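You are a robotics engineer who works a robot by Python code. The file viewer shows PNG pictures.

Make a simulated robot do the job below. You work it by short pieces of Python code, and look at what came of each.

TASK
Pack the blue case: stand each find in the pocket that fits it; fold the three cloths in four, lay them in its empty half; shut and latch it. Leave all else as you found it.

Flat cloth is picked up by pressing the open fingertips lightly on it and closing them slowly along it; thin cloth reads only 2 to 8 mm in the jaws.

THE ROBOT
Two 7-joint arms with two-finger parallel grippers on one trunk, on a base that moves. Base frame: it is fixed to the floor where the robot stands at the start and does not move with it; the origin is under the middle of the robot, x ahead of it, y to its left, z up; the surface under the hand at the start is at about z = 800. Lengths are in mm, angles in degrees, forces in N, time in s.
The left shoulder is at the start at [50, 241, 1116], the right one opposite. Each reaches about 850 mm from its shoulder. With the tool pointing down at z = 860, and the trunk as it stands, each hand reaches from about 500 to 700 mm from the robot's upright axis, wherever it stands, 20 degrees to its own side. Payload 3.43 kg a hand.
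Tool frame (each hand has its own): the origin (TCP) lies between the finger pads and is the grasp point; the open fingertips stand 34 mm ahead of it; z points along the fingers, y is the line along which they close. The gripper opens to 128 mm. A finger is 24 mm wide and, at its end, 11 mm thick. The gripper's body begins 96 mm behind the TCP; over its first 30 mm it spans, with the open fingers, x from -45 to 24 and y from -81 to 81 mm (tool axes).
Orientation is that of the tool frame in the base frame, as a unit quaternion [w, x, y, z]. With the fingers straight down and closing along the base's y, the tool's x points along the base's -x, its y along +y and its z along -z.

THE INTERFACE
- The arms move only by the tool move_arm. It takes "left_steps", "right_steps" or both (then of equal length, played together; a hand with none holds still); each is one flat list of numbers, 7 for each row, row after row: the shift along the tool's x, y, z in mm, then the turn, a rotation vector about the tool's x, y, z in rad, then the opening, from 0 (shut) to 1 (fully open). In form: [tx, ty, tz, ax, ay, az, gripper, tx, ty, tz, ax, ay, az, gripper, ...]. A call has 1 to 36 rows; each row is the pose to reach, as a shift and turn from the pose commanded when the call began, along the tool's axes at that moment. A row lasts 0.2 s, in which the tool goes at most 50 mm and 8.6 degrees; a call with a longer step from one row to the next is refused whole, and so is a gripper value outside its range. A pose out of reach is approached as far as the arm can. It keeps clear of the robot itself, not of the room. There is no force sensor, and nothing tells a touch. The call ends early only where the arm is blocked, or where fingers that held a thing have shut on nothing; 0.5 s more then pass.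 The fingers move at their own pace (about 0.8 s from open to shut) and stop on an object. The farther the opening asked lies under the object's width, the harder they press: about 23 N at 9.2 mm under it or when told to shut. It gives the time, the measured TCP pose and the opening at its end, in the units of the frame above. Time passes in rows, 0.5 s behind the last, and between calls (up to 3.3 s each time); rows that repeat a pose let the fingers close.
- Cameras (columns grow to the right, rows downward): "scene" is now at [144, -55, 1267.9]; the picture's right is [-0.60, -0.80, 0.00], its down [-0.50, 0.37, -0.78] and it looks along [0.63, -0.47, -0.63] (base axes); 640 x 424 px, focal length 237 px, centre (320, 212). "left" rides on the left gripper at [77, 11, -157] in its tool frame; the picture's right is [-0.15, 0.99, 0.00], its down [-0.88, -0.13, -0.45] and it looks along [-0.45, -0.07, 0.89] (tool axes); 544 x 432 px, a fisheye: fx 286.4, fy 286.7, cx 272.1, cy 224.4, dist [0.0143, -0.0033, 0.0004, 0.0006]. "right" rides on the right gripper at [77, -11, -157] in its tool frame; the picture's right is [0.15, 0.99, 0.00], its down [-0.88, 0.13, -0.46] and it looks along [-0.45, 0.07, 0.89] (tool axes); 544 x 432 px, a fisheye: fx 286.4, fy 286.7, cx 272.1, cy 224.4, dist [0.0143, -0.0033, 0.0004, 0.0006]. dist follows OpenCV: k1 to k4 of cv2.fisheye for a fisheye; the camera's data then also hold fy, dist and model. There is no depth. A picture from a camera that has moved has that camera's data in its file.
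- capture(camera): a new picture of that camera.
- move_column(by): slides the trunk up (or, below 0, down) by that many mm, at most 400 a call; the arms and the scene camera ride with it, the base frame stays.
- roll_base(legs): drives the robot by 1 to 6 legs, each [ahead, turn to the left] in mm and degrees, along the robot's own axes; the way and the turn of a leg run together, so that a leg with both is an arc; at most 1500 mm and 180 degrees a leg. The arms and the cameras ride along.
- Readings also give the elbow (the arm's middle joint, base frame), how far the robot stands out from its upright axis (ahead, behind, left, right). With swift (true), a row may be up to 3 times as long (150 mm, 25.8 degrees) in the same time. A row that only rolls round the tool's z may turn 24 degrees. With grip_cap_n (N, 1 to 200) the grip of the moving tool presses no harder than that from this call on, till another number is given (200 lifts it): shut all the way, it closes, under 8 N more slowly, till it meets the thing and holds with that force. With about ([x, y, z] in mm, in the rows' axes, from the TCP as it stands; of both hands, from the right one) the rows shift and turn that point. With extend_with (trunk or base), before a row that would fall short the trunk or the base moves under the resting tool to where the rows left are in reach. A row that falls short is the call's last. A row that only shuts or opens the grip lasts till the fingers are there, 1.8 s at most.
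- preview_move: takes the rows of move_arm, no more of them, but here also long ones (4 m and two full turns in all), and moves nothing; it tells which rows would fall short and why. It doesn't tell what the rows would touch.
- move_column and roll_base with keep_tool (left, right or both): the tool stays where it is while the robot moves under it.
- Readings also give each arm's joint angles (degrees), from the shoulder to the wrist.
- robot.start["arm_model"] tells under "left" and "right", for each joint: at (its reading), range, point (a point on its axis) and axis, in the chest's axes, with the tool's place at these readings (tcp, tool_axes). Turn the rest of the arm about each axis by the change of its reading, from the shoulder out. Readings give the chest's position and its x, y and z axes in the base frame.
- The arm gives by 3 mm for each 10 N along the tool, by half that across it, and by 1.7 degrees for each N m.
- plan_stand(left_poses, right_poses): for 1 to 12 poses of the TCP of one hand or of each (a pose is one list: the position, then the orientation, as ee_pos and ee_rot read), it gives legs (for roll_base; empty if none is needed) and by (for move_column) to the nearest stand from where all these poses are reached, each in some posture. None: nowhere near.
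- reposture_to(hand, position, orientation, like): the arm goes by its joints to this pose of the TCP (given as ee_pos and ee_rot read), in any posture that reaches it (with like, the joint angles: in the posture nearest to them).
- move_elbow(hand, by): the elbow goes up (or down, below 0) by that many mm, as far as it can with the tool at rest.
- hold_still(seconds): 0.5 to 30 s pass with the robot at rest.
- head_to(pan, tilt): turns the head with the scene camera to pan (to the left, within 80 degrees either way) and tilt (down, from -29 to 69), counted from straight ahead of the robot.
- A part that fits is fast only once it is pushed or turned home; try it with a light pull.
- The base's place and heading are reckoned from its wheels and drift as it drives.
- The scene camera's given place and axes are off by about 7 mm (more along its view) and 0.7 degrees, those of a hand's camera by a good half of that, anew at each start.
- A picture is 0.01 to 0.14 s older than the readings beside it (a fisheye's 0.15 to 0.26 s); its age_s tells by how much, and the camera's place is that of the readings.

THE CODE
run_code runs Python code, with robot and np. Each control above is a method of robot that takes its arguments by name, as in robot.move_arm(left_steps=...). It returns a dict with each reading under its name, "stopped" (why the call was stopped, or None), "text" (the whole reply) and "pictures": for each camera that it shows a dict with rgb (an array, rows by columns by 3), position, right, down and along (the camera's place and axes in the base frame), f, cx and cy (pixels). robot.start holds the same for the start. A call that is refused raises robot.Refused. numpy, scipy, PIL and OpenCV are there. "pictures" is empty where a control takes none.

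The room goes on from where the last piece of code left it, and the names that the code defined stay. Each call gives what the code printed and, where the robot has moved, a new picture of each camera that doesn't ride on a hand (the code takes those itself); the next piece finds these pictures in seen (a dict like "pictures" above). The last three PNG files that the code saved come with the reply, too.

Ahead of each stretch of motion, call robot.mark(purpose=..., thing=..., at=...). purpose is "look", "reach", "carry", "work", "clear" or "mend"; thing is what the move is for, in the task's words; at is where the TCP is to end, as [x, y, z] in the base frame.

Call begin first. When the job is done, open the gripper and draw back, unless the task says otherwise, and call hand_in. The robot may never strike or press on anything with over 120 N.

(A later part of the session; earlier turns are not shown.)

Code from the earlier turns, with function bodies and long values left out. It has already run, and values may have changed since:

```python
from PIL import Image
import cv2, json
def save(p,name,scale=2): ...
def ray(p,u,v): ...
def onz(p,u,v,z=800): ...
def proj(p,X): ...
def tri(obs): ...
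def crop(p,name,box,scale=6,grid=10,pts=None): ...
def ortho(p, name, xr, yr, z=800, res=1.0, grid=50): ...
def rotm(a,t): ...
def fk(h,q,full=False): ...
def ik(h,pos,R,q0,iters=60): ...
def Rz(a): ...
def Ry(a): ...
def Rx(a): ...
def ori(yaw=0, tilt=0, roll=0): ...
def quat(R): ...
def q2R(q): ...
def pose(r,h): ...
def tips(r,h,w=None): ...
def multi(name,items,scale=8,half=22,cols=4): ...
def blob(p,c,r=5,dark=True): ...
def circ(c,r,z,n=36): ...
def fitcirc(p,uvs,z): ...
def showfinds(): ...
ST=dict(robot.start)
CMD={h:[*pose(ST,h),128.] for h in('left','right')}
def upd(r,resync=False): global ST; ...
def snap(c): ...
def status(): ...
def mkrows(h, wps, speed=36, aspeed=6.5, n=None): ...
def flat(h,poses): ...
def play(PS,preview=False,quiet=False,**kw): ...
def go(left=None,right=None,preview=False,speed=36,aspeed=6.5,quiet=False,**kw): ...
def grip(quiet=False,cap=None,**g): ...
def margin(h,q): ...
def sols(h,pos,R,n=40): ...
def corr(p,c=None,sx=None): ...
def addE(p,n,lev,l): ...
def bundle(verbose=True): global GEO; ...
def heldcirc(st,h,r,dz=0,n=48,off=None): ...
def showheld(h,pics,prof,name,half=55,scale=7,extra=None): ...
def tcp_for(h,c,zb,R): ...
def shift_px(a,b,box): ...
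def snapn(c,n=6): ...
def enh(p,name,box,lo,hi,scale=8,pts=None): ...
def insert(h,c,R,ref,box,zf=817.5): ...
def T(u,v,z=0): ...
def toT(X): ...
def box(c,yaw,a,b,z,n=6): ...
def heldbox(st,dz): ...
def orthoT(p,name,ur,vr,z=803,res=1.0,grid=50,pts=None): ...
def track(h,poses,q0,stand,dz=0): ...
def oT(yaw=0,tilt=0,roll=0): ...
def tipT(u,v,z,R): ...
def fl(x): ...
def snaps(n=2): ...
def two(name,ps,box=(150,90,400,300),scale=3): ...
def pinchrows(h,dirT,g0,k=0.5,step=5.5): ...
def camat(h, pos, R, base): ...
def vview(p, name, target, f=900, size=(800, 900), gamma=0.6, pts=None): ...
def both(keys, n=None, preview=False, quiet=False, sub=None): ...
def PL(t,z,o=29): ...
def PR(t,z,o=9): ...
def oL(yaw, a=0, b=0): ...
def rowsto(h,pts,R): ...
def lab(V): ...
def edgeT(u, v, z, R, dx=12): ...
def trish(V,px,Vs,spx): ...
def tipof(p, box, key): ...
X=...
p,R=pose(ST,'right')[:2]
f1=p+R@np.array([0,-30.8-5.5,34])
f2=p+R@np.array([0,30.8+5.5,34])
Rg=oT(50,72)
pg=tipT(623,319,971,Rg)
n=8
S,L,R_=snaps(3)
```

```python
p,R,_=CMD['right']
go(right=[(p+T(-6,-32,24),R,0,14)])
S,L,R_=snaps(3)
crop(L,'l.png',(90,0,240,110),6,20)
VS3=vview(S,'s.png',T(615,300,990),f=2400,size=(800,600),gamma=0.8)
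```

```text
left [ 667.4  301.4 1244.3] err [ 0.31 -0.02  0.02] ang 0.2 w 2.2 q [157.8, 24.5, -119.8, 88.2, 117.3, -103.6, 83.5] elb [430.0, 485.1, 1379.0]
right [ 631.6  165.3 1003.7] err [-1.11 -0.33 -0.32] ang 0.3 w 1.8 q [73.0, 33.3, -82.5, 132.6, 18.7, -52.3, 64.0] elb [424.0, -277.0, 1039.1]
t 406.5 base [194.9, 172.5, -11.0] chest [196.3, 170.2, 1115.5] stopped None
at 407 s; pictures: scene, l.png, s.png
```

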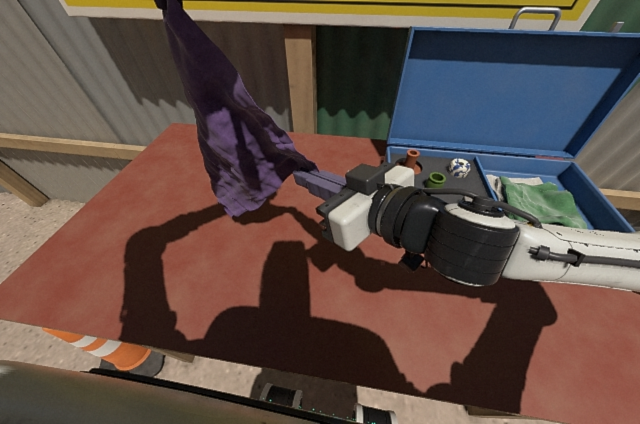

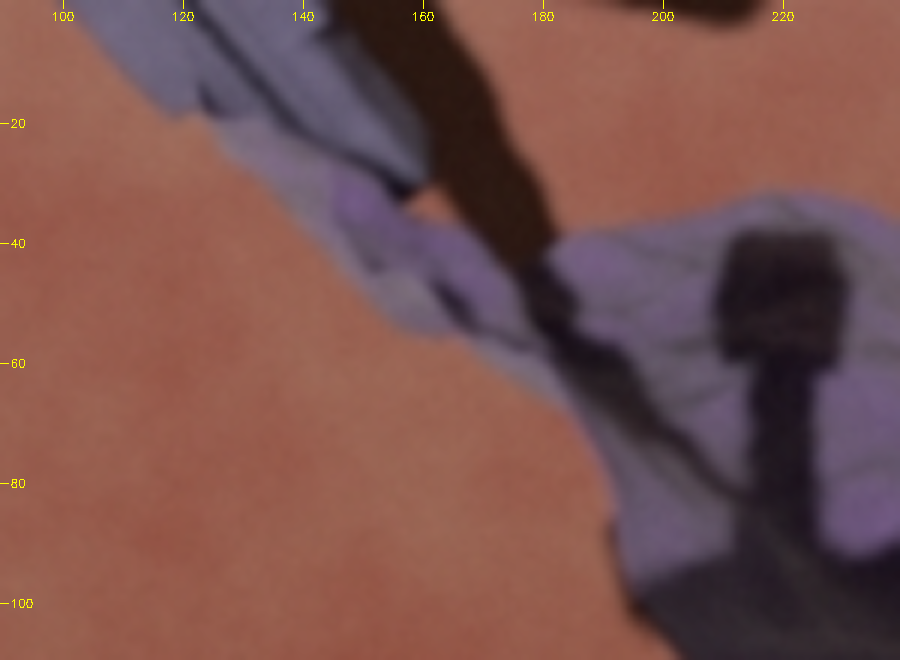

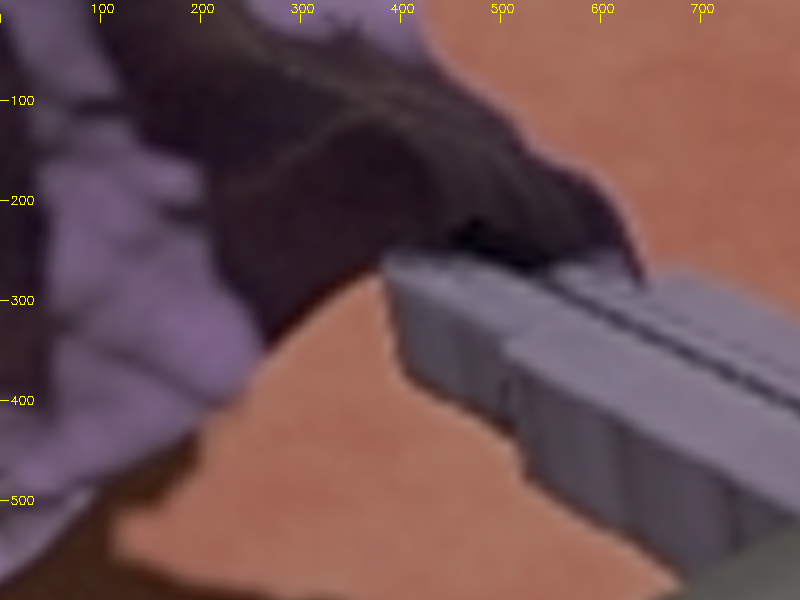

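```python
keys=[((650,440,1180),oL(52,18,0),0,(650,255,1035),oL(65,22,48),0),
      ((700,460,1135),oL(70,18,-15),0,(700,228,1085),oL(80,20,42),0),
      ((735,465,1112),oL(84,20,-26),0,(735,222,1112),oL(90,20,35),0)]
r=both(keys,preview=True)
if 'every row' in r['text']:
    robot.mark(purpose='work',thing='purple cloth',at=fl(tipT(735,222,1112,keys[-1][4])))
    both(keys)
```

```text
gap [252, 247, 243, 238, 235, 233, 232, 234, 237, 239, 241, 242]
12 rows; every row is in reach
left [ 793.8  353.5 1141.4] err [-0.02 -0.24  0.68] ang 0.2 w 2.2 q [135.5, 52.5, -118.5, 75.9, 131.0, -77.8, 101.2] elb [483.0, 600.0, 1254.0]
right [ 748.3   79.5 1138.2] err [-0.65 -0.48  0.03] ang 0.3 w 1.8 q [111.0, 23.3, -84.3, 76.0, 112.2, -68.6, -41.6] elb [447.0, -230.0, 1222.0]
t 410.4 base [194.9, 172.6, -11.0] chest [196.1, 170.1, 1116.0] stopped None
at 410 s; pictures: scene
```

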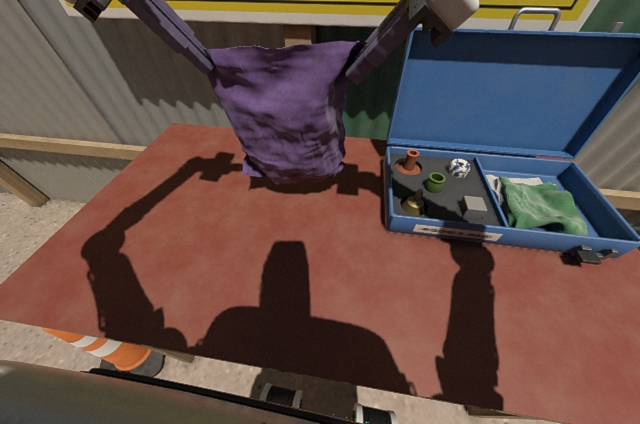

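```python
S,L,R_=snaps(4)
VS=vview(S,'s.png',T(735,345,970),f=1050,size=(900,900),gamma=0.7)
two('l.png',[L,R_],(60,0,480,330),2)
```

```text
at 413 s; pictures: s.png, l.png
```

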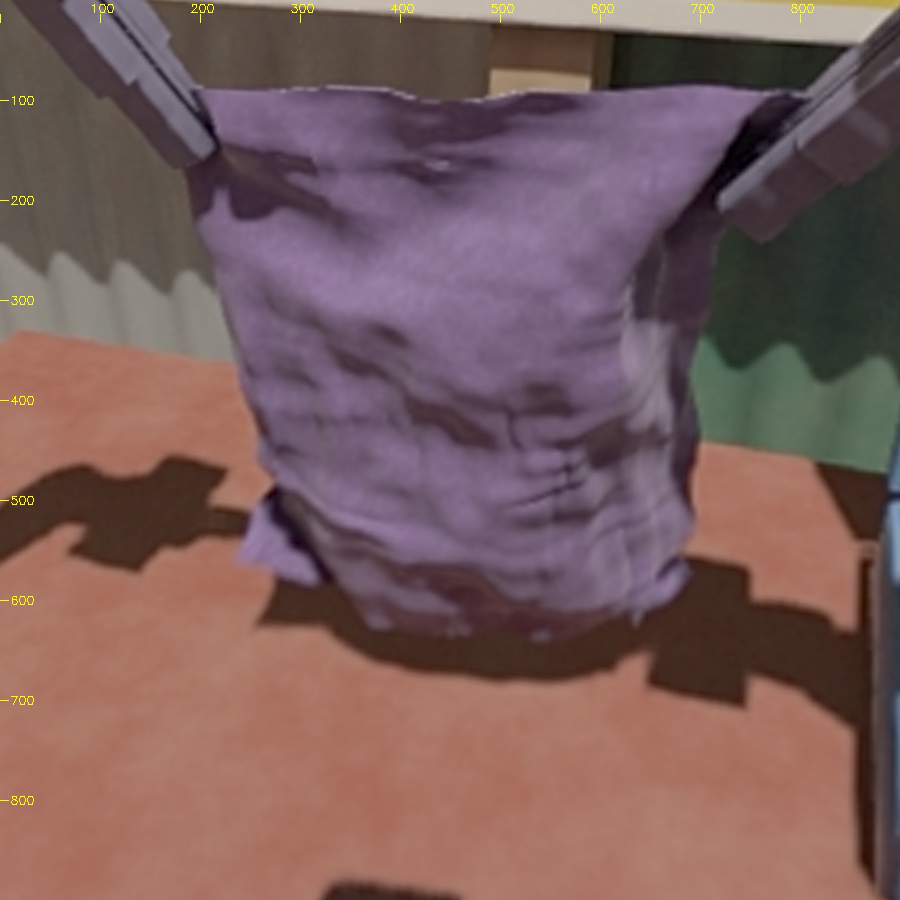

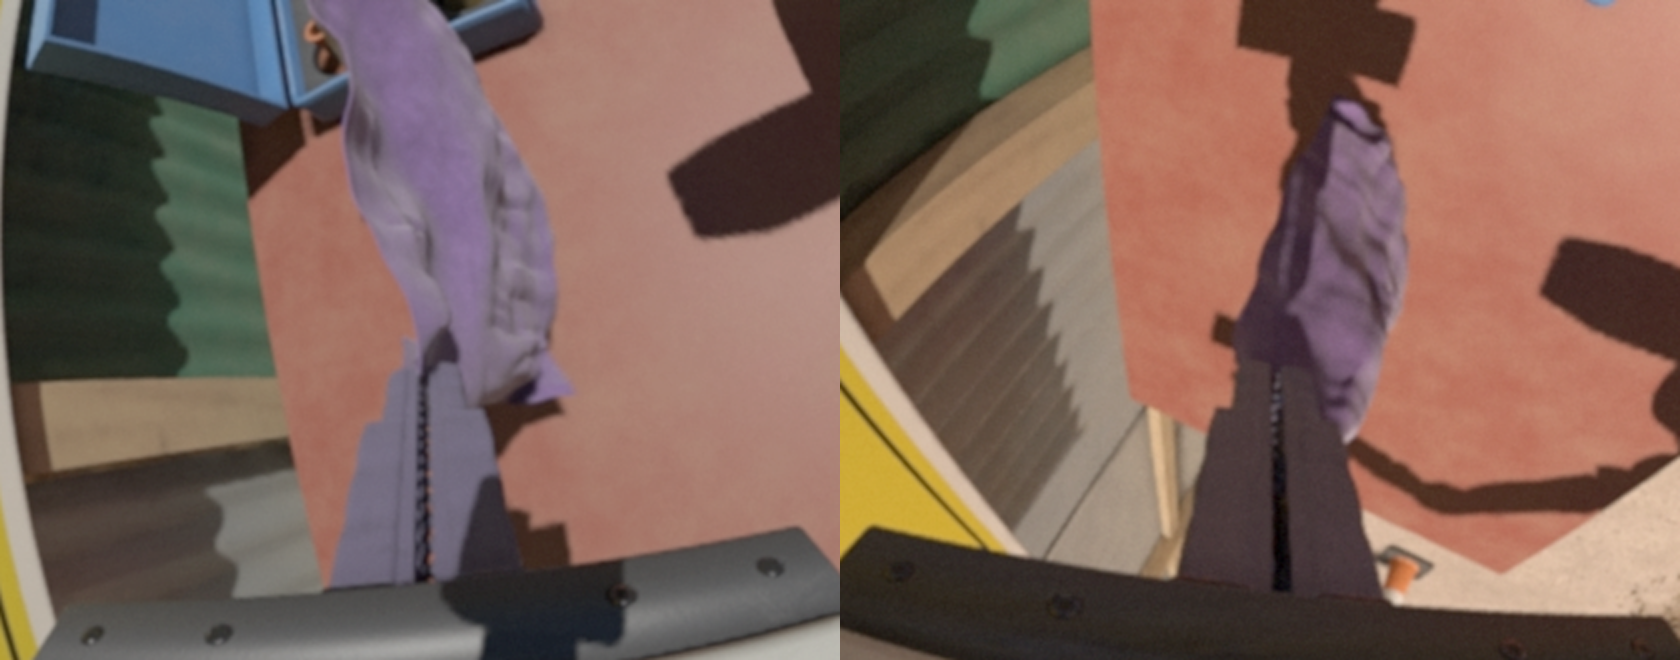

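```python
P=[(800,1108,26),(835,1095,28),(815,1062,30),(755,1005,30),(680,950,28),(590,905,24),(515,885,20)]
keys=[((u,468,z),oL(86,a,-24),0,(u,219,z),oL(90,a,33),0) for u,z,a in P]
r=both(keys,preview=True,sub=24)
if 'every row' in r['text']:
    both(keys,sub=24)
    S,L,R_=snaps(5)
    orthoT(S,'s.png',(480,840),(140,560),804,0.5,grid=20)
    two('l.png',[L,R_],(0,0,544,330),1.5)
```

```text
gap [246, 248, 248, 249, 248, 249, 249, 248, 249, 248, 249, 248, 248, 248, 248, 249, 249, 248, 248, 248, 248]
21 rows; every row is in reach
left [577.4 392.2 914.1] err [ 0.42  0.23 -0.09] ang 0.1 w 2.2 q [126.1, 105.0, -121.3, 139.2, 95.0, -69.2, 118.7] elb [305.0, 704.0, 1070.0]
right [530.6 113.5 911.7] err [-0.81 -0.84 -0.1 ] ang 0.3 w 1.8 q [97.2, 38.3, -101.3, 138.0, 62.1, -51.8, 12.6] elb [414.0, -298.0, 1144.0]
t 417.5 base [194.9, 172.5, -11.0] chest [196.4, 170.2, 1115.8] stopped None
at 418 s; pictures: scene, s.png, l.png
```

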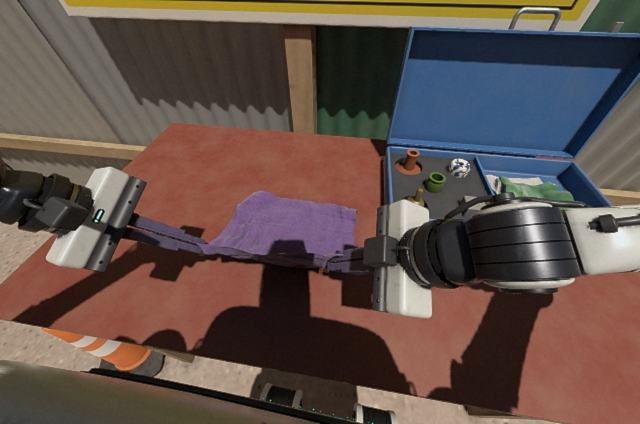

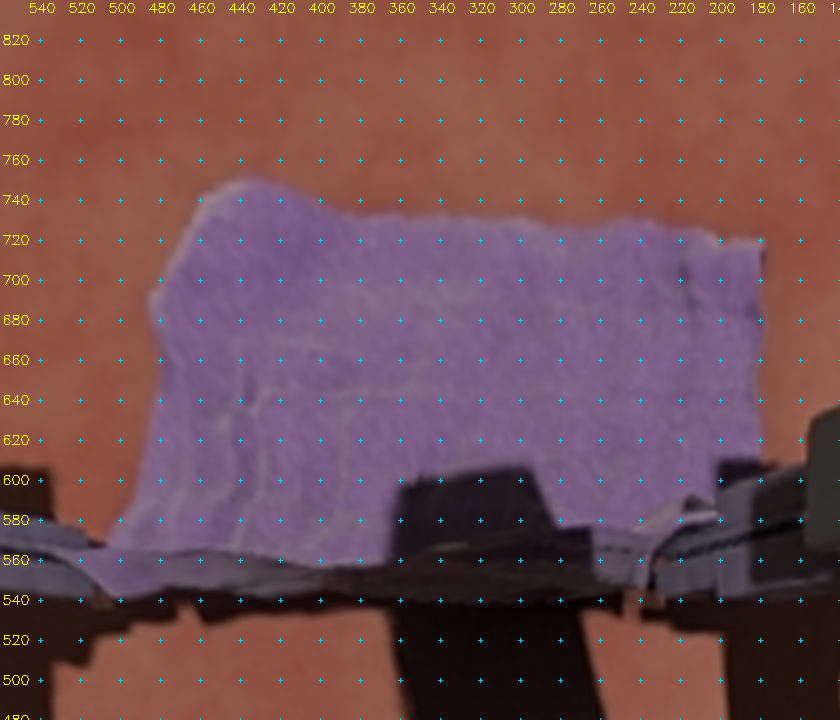

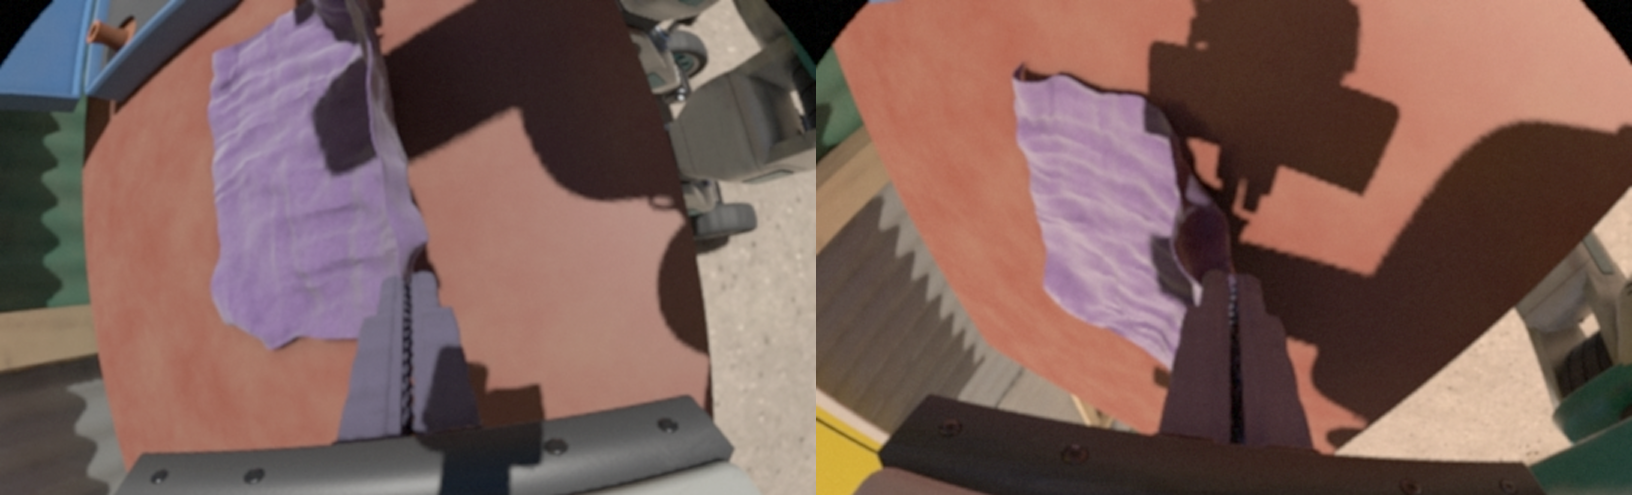

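```python
S,L,R_=snaps(12)
a=vview(L,None,T(710,460,810),f=1600,size=(600,500),gamma=0.9)
b=vview(S,None,T(710,460,810),f=3000,size=(600,500),gamma=0.9)
c_=vview(R_,None,T(715,195,810),f=1800,size=(600,500),gamma=0.9)
d=vview(R_,None,T(710,460,810),f=2400,size=(600,500),gamma=0.9)
Image.fromarray(np.vstack([np.hstack([lab(a),lab(b)]),np.hstack([lab(c_),lab(d)])])).save('s.png')
orthoT(L,'l.png',(560,800),(160,520),804,0.4,grid=20)
```

```text
at 418 s; pictures: s.png, l.png
```

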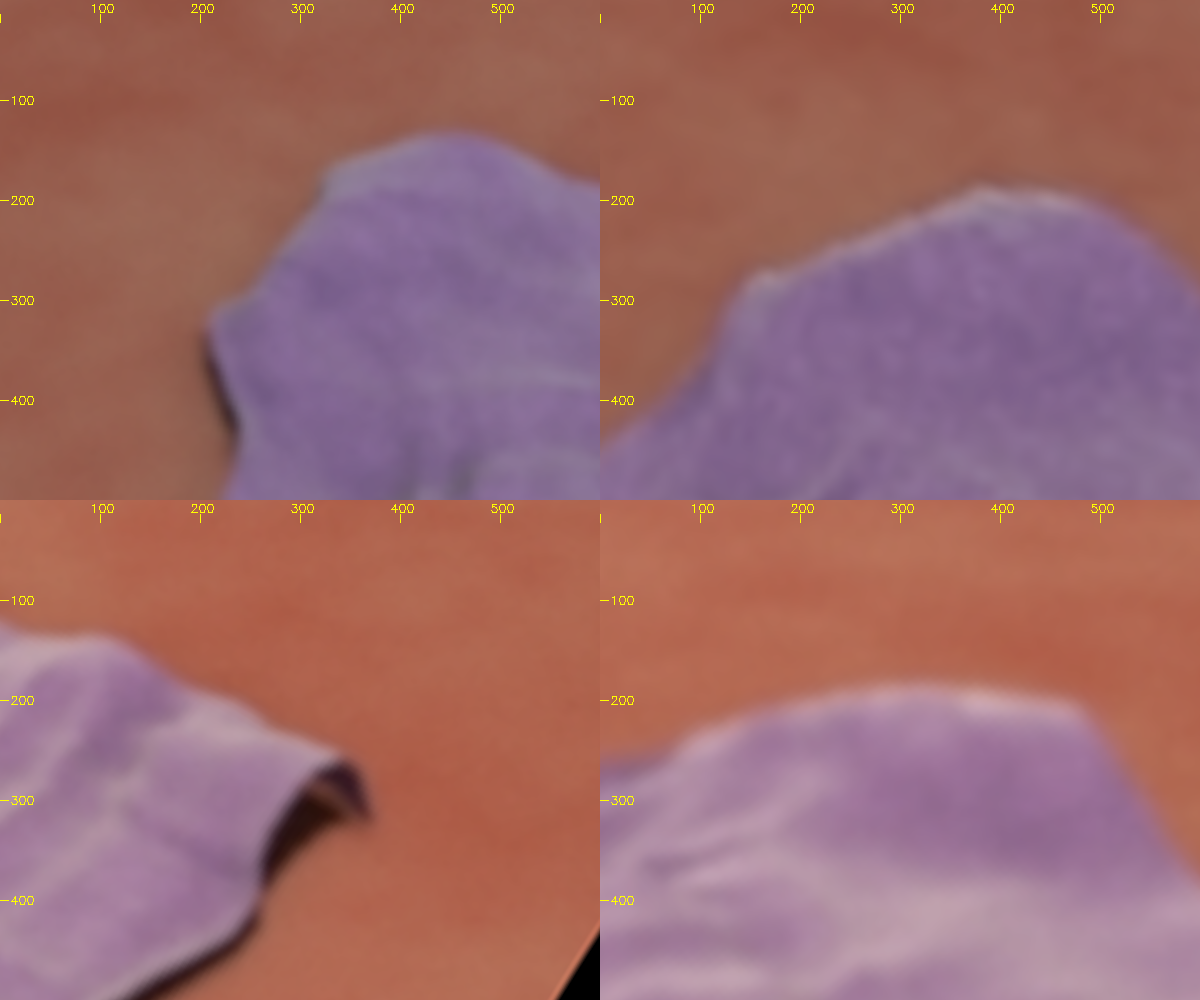

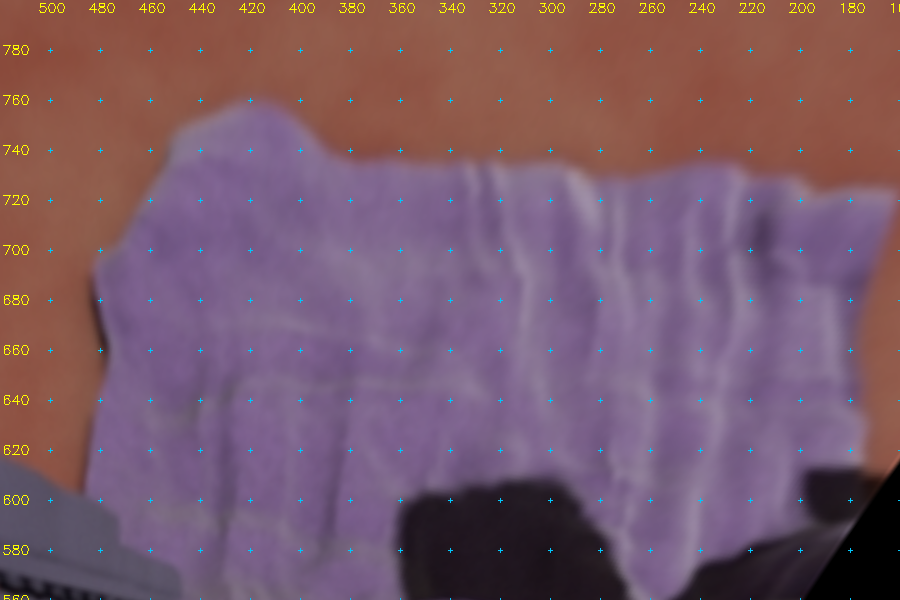

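```python
P=[(545,903,14,466,217,30),(595,905,6,462,214,26),(648,868,-2,458,211,20),(684,838,-6,456,209,16),(695,823,-8,455,208,15)]
keys=[((u+(4 if i>1 else 0),vl,z),oL(88,a,-22),0,(u-(3 if i>1 else 0),vr,z),oL(90,a,b),0) for i,(u,z,a,vl,vr,b) in enumerate(P)]
r=both(keys,preview=True,sub=20)
if 'every row' in r['text']:
    both(keys,sub=20)
    S,L,R_=snaps(5)
    orthoT(S,'s.png',(520,800),(140,540),806,0.42,grid=20)
    orthoT(R_,'r.png',(540,780),(150,400),806,0.35,grid=20)
    orthoT(L,'l.png',(540,780),(280,530),806,0.35,grid=20)
```

```text
gap [249, 248, 248, 248, 247, 247, 247, 247, 247, 247, 247]
11 rows; every row is in reach
left [770.9 344.6 854.5] err [-0.04 -0.63  0.28] ang 0.4 w 2.2 q [101.0, 45.2, -118.6, 68.8, 129.4, -74.2, 103.7] elb [556.0, 557.0, 1150.0]
right [719.7  81.5 855.7] err [-0.2  -0.    0.18] ang 0.4 w 1.8 q [90.9, 8.2, -99.1, 59.2, 111.7, -76.6, -43.0] elb [498.0, -159.0, 1117.0]
t 420.4 base [194.9, 172.6, -11.0] chest [195.9, 170.3, 1115.3] stopped None
at 421 s; pictures: scene, s.png, r.png, l.png
```

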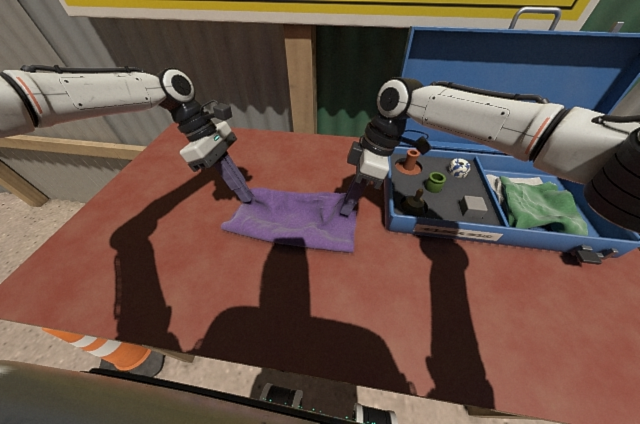

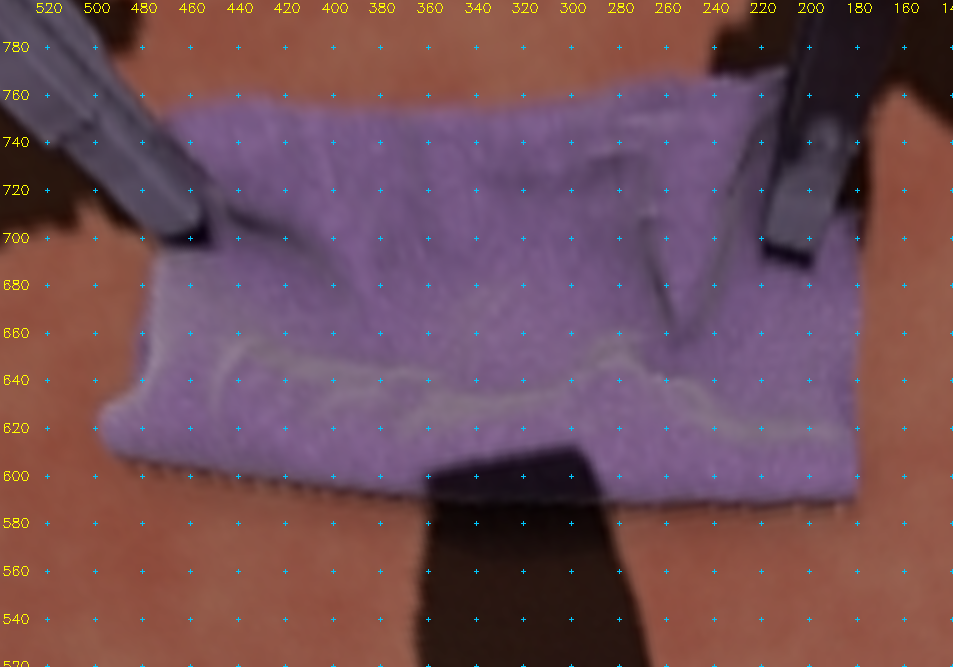

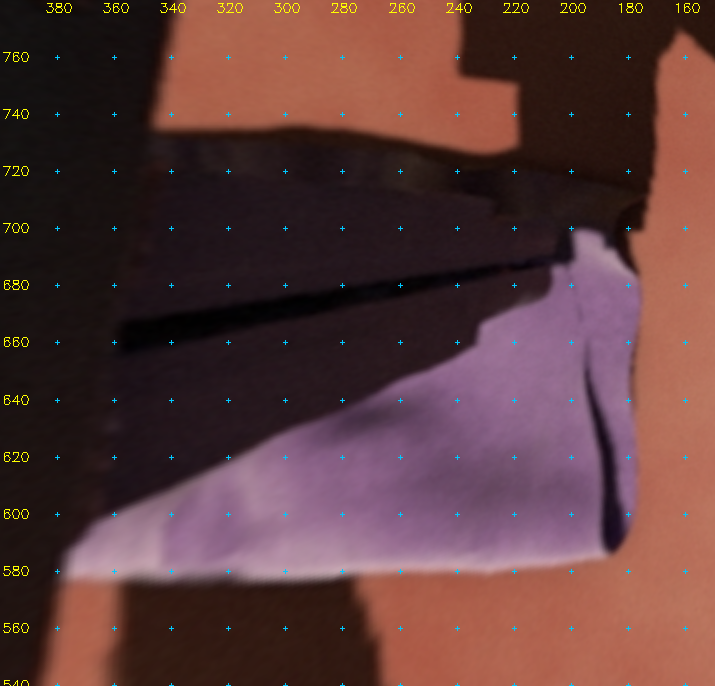

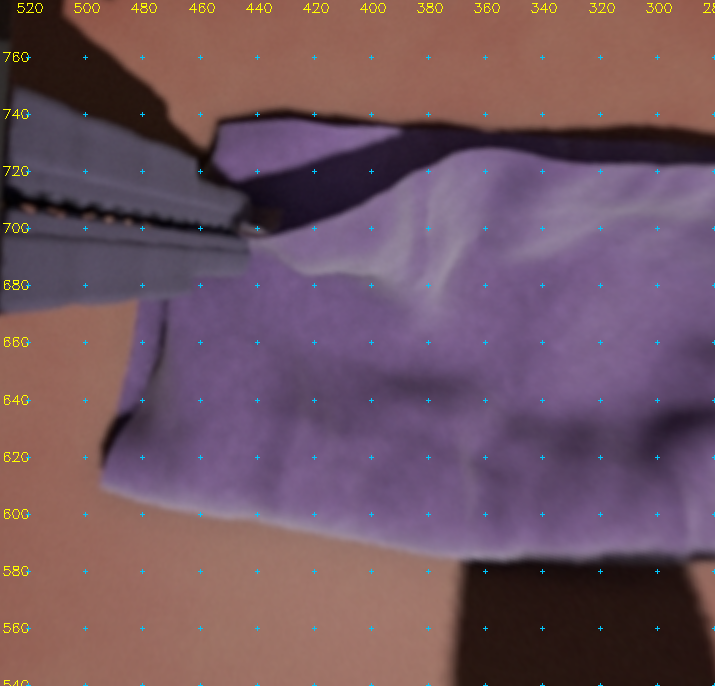

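```python
status()
S,L,R_=snaps(1) if False else (snap('scene'),snap('left'),snap('right'))
save(S,'s.png') if False else None
import inspect
```

```text
left [770.9 344.6 854.5] err [-0.04 -0.63  0.28] ang 0.4 w 2.2 q [101.0, 45.2, -118.6, 68.8, 129.4, -74.2, 103.7] elb [556.0, 557.0, 1150.0]
right [719.7  81.5 855.7] err [-0.2  -0.    0.18] ang 0.4 w 1.8 q [90.9, 8.2, -99.1, 59.2, 111.7, -76.6, -43.0] elb [498.0, -159.0, 1117.0]
t 420.4 base [194.9, 172.6, -11.0] chest [195.9, 170.3, 1115.3] stopped None
at 421 s; pictures: none, as the robot has not moved
```

```python
S,L,R_=snaps(2)
save(S,'s.png')
orthoT(S,'o.png',(450,900),(100,560),z=805,res=0.6)
two('h.png',[L,R_],box=(0,0,544,432),scale=1.6)
```

```text
at 421 s; pictures: s.png, o.png, h.png
```

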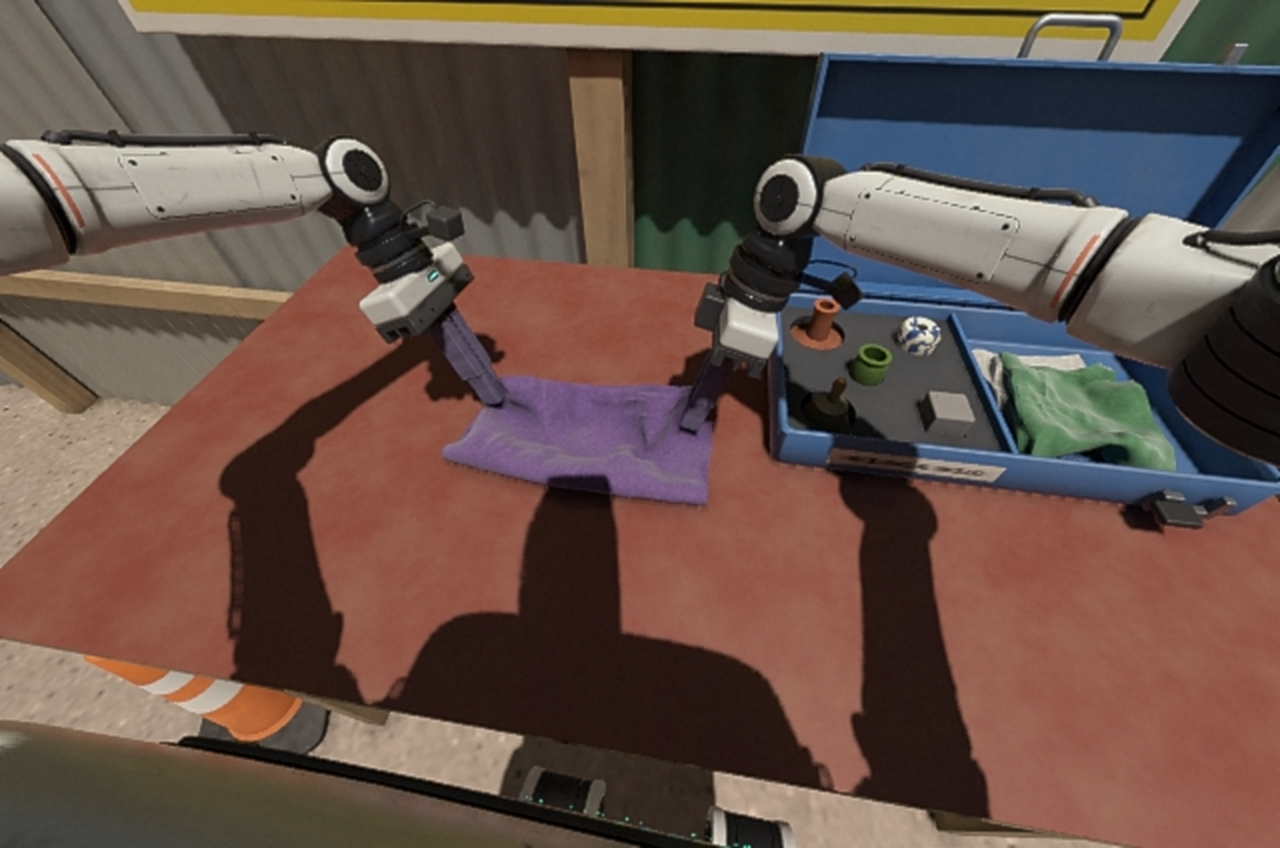

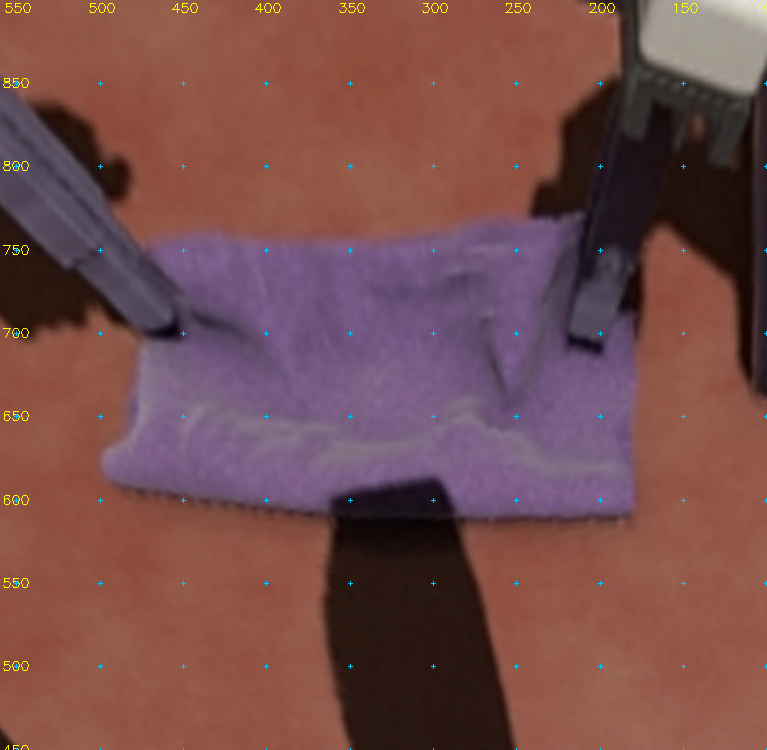

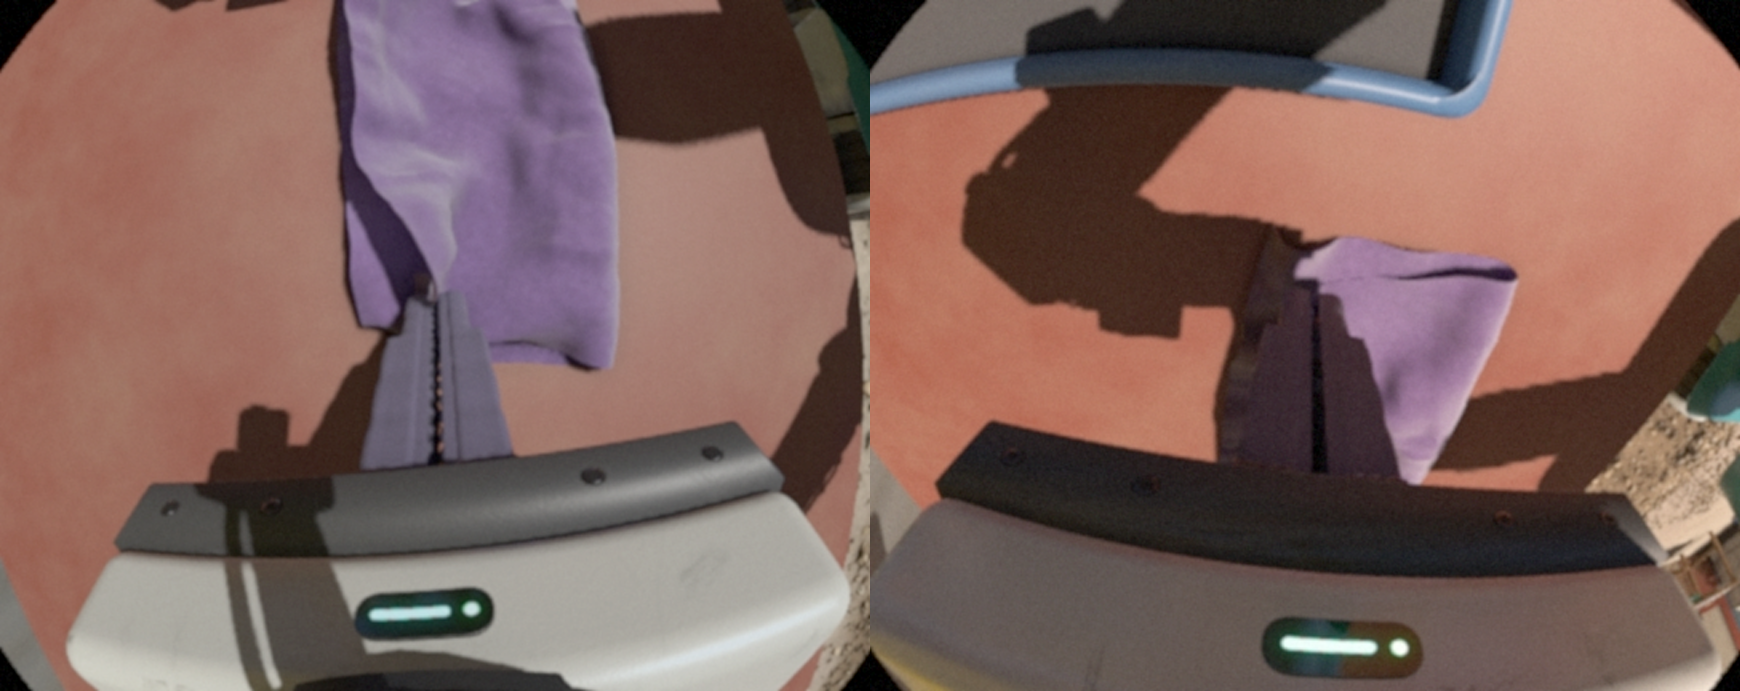

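```python
RLc=CMD['left'][1];RRc=CMD['right'][1]
robot.mark(purpose='clear',thing='purple cloth',at=fl(tipT(722,458,885,RLc)))
pl=[(703,455,821.5,8),(708,455,820,17),(714,455,820,28),(719,455,823,38),(722,456,838,42),(723,457,860,44),(722,458,885,46)]
pr=[(696,208,821.5,8),(701,208,820,17),(707,208,820,28),(712,208,823,38),(715,207,838,42),(716,206,860,44),(715,205,885,46)]
play({'left':rowsto('left',pl,RLc),'right':rowsto('right',pr,RRc)})
S,L,R_=snaps(2)
orthoT(S,'o.png',(450,900),(100,560),z=805,res=0.6)
two('h.png',[L,R_],box=(0,0,544,432),scale=1.6)
```

```text
left [794.8 345.3 916. ] err [ 0.68  0.91 -0.22] ang 0.3 w 46.2 q [105.8, 41.0, -118.5, 59.8, 133.1, -83.0, 102.3] elb [563.0, 538.0, 1173.0]
right [741.5  74.8 917.4] err [-0.58  0.05 -0.12] ang 0.3 w 46.4 q [96.3, 4.6, -97.6, 50.0, 115.5, -84.1, -46.7] elb [501.0, -140.0, 1147.0]
t 422.6 base [194.9, 172.6, -11.0] chest [196.6, 170.3, 1115.6] stopped None
at 423 s; pictures: scene, o.png, h.png
```

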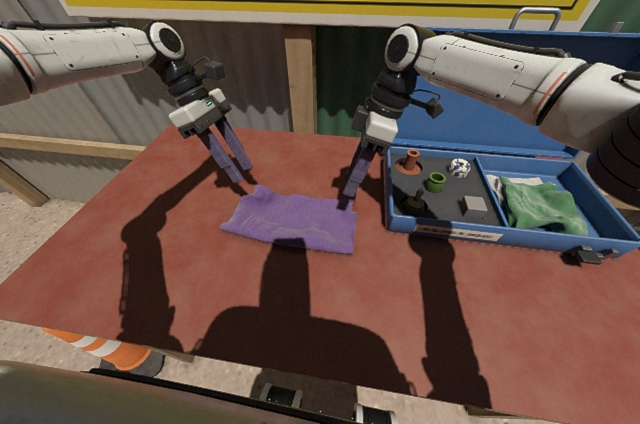

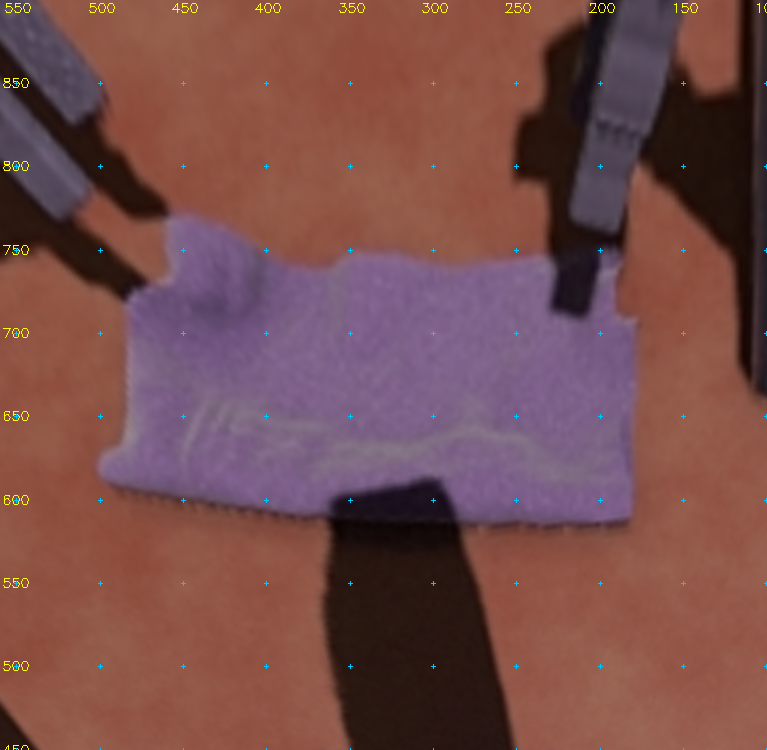

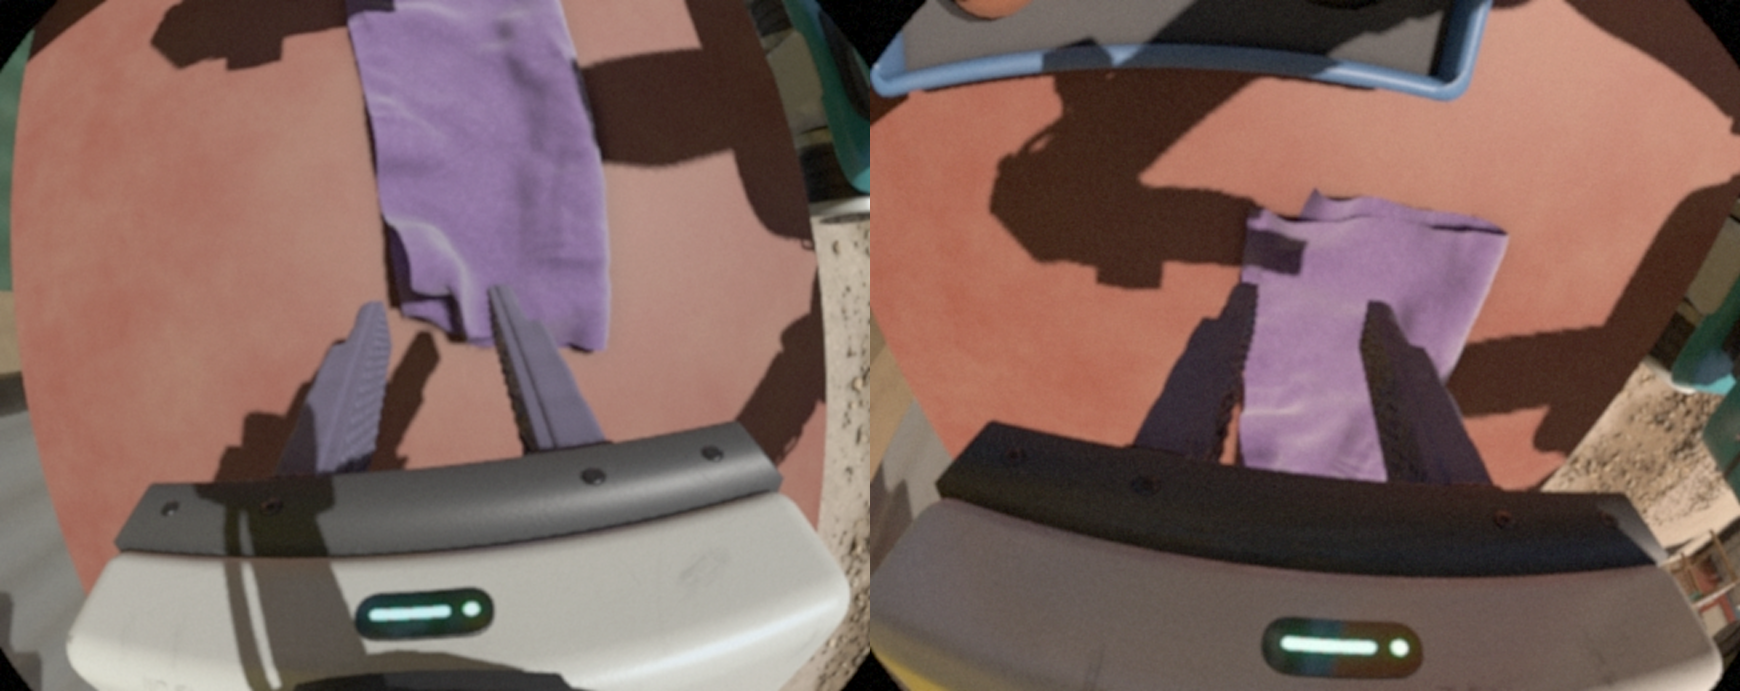

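```python
a=orthoT(L,None,(560,800),(380,540),z=806,res=0.3,grid=20)
b=orthoT(S,None,(560,800),(380,540),z=806,res=0.3,grid=20)
Image.fromarray(np.hstack([a,b])).save('o.png')
crop(L,'c.png',(220,110,400,240),scale=7)
a=orthoT(R_,'o2.png',(560,800),(150,330),z=806,res=0.3,grid=20)
```

```text
at 423 s; pictures: o.png, c.png, o2.png
```

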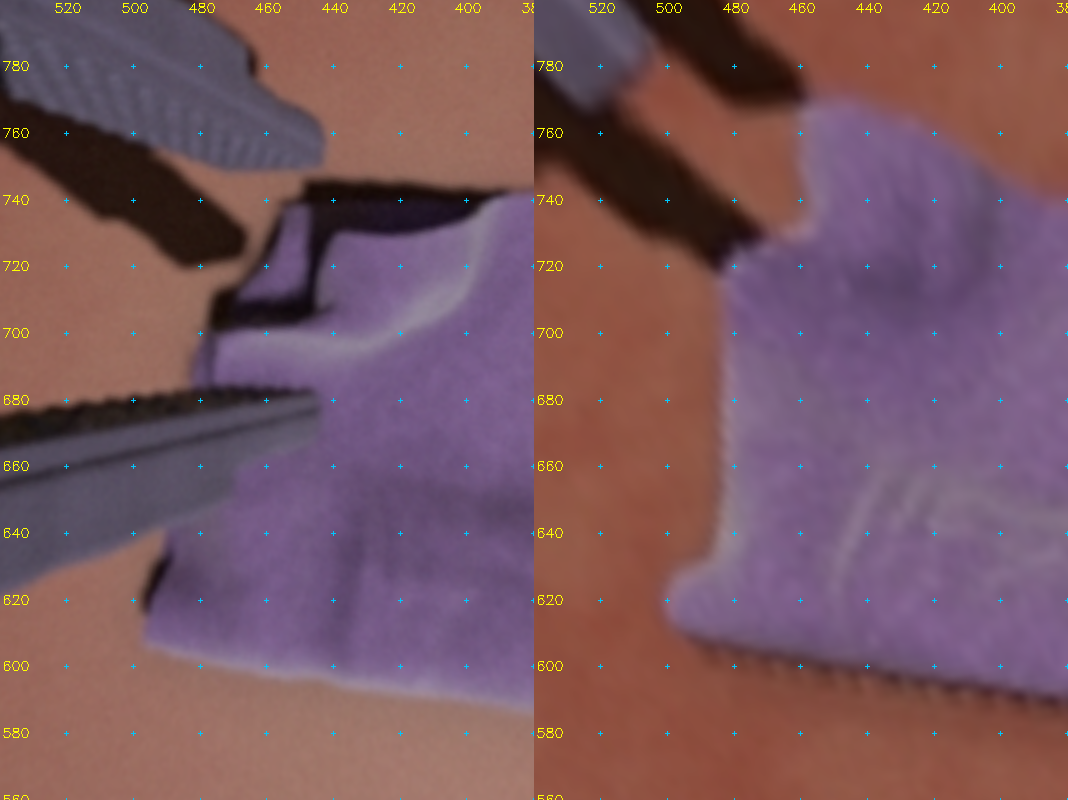

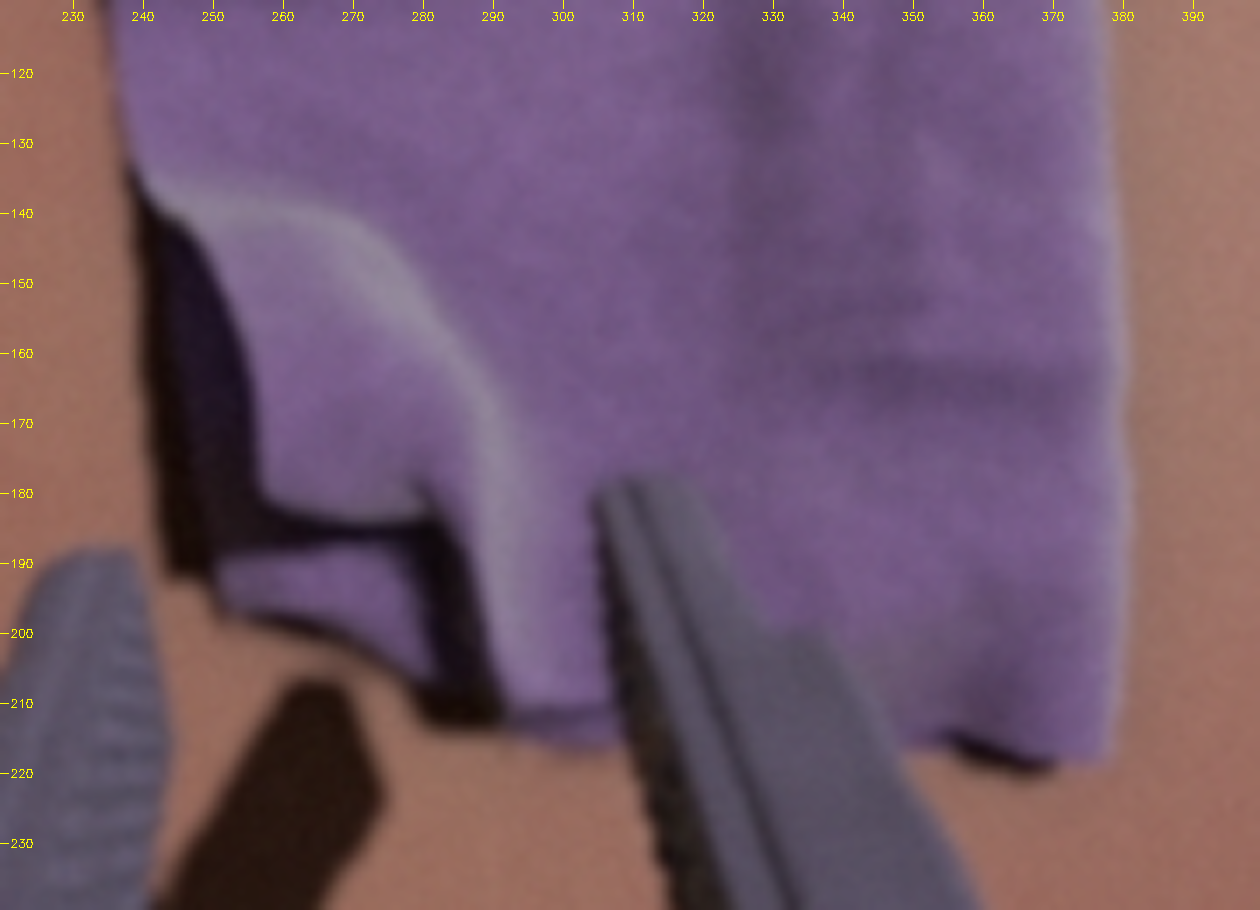

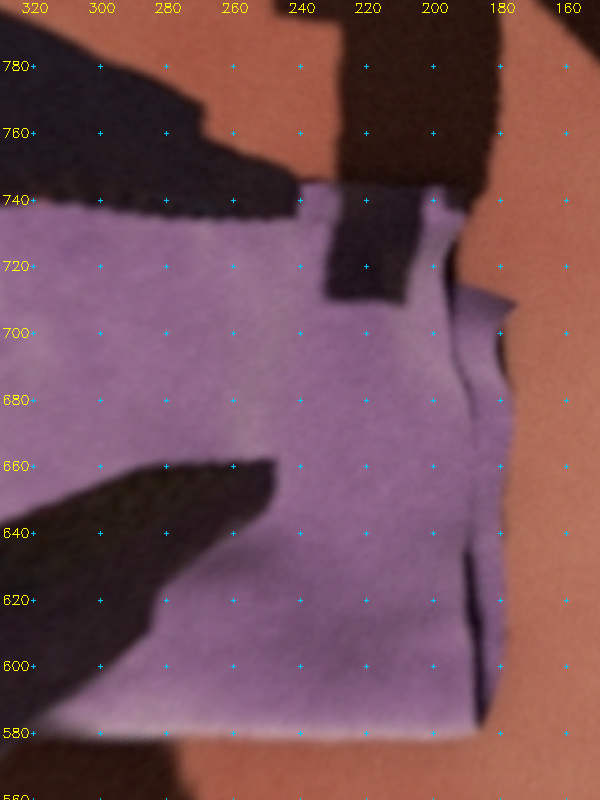

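```python
crop(S,'c.png',(210,165,300,245),scale=12,grid=5)
for h,p in(('L',L),('S',S),('R',R_)): print(h,toT(np.array(corr(p)['position'])))
V=vview(R_,'v.png',T(715,450,820),f=1400,size=(900,600))
```

```text
L [ 740.6   459.76 1095.14]
S [ 314.99  210.92 1259.45]
R [ 748.28   86.11 1044.83]
at 423 s; pictures: c.png, v.png
```

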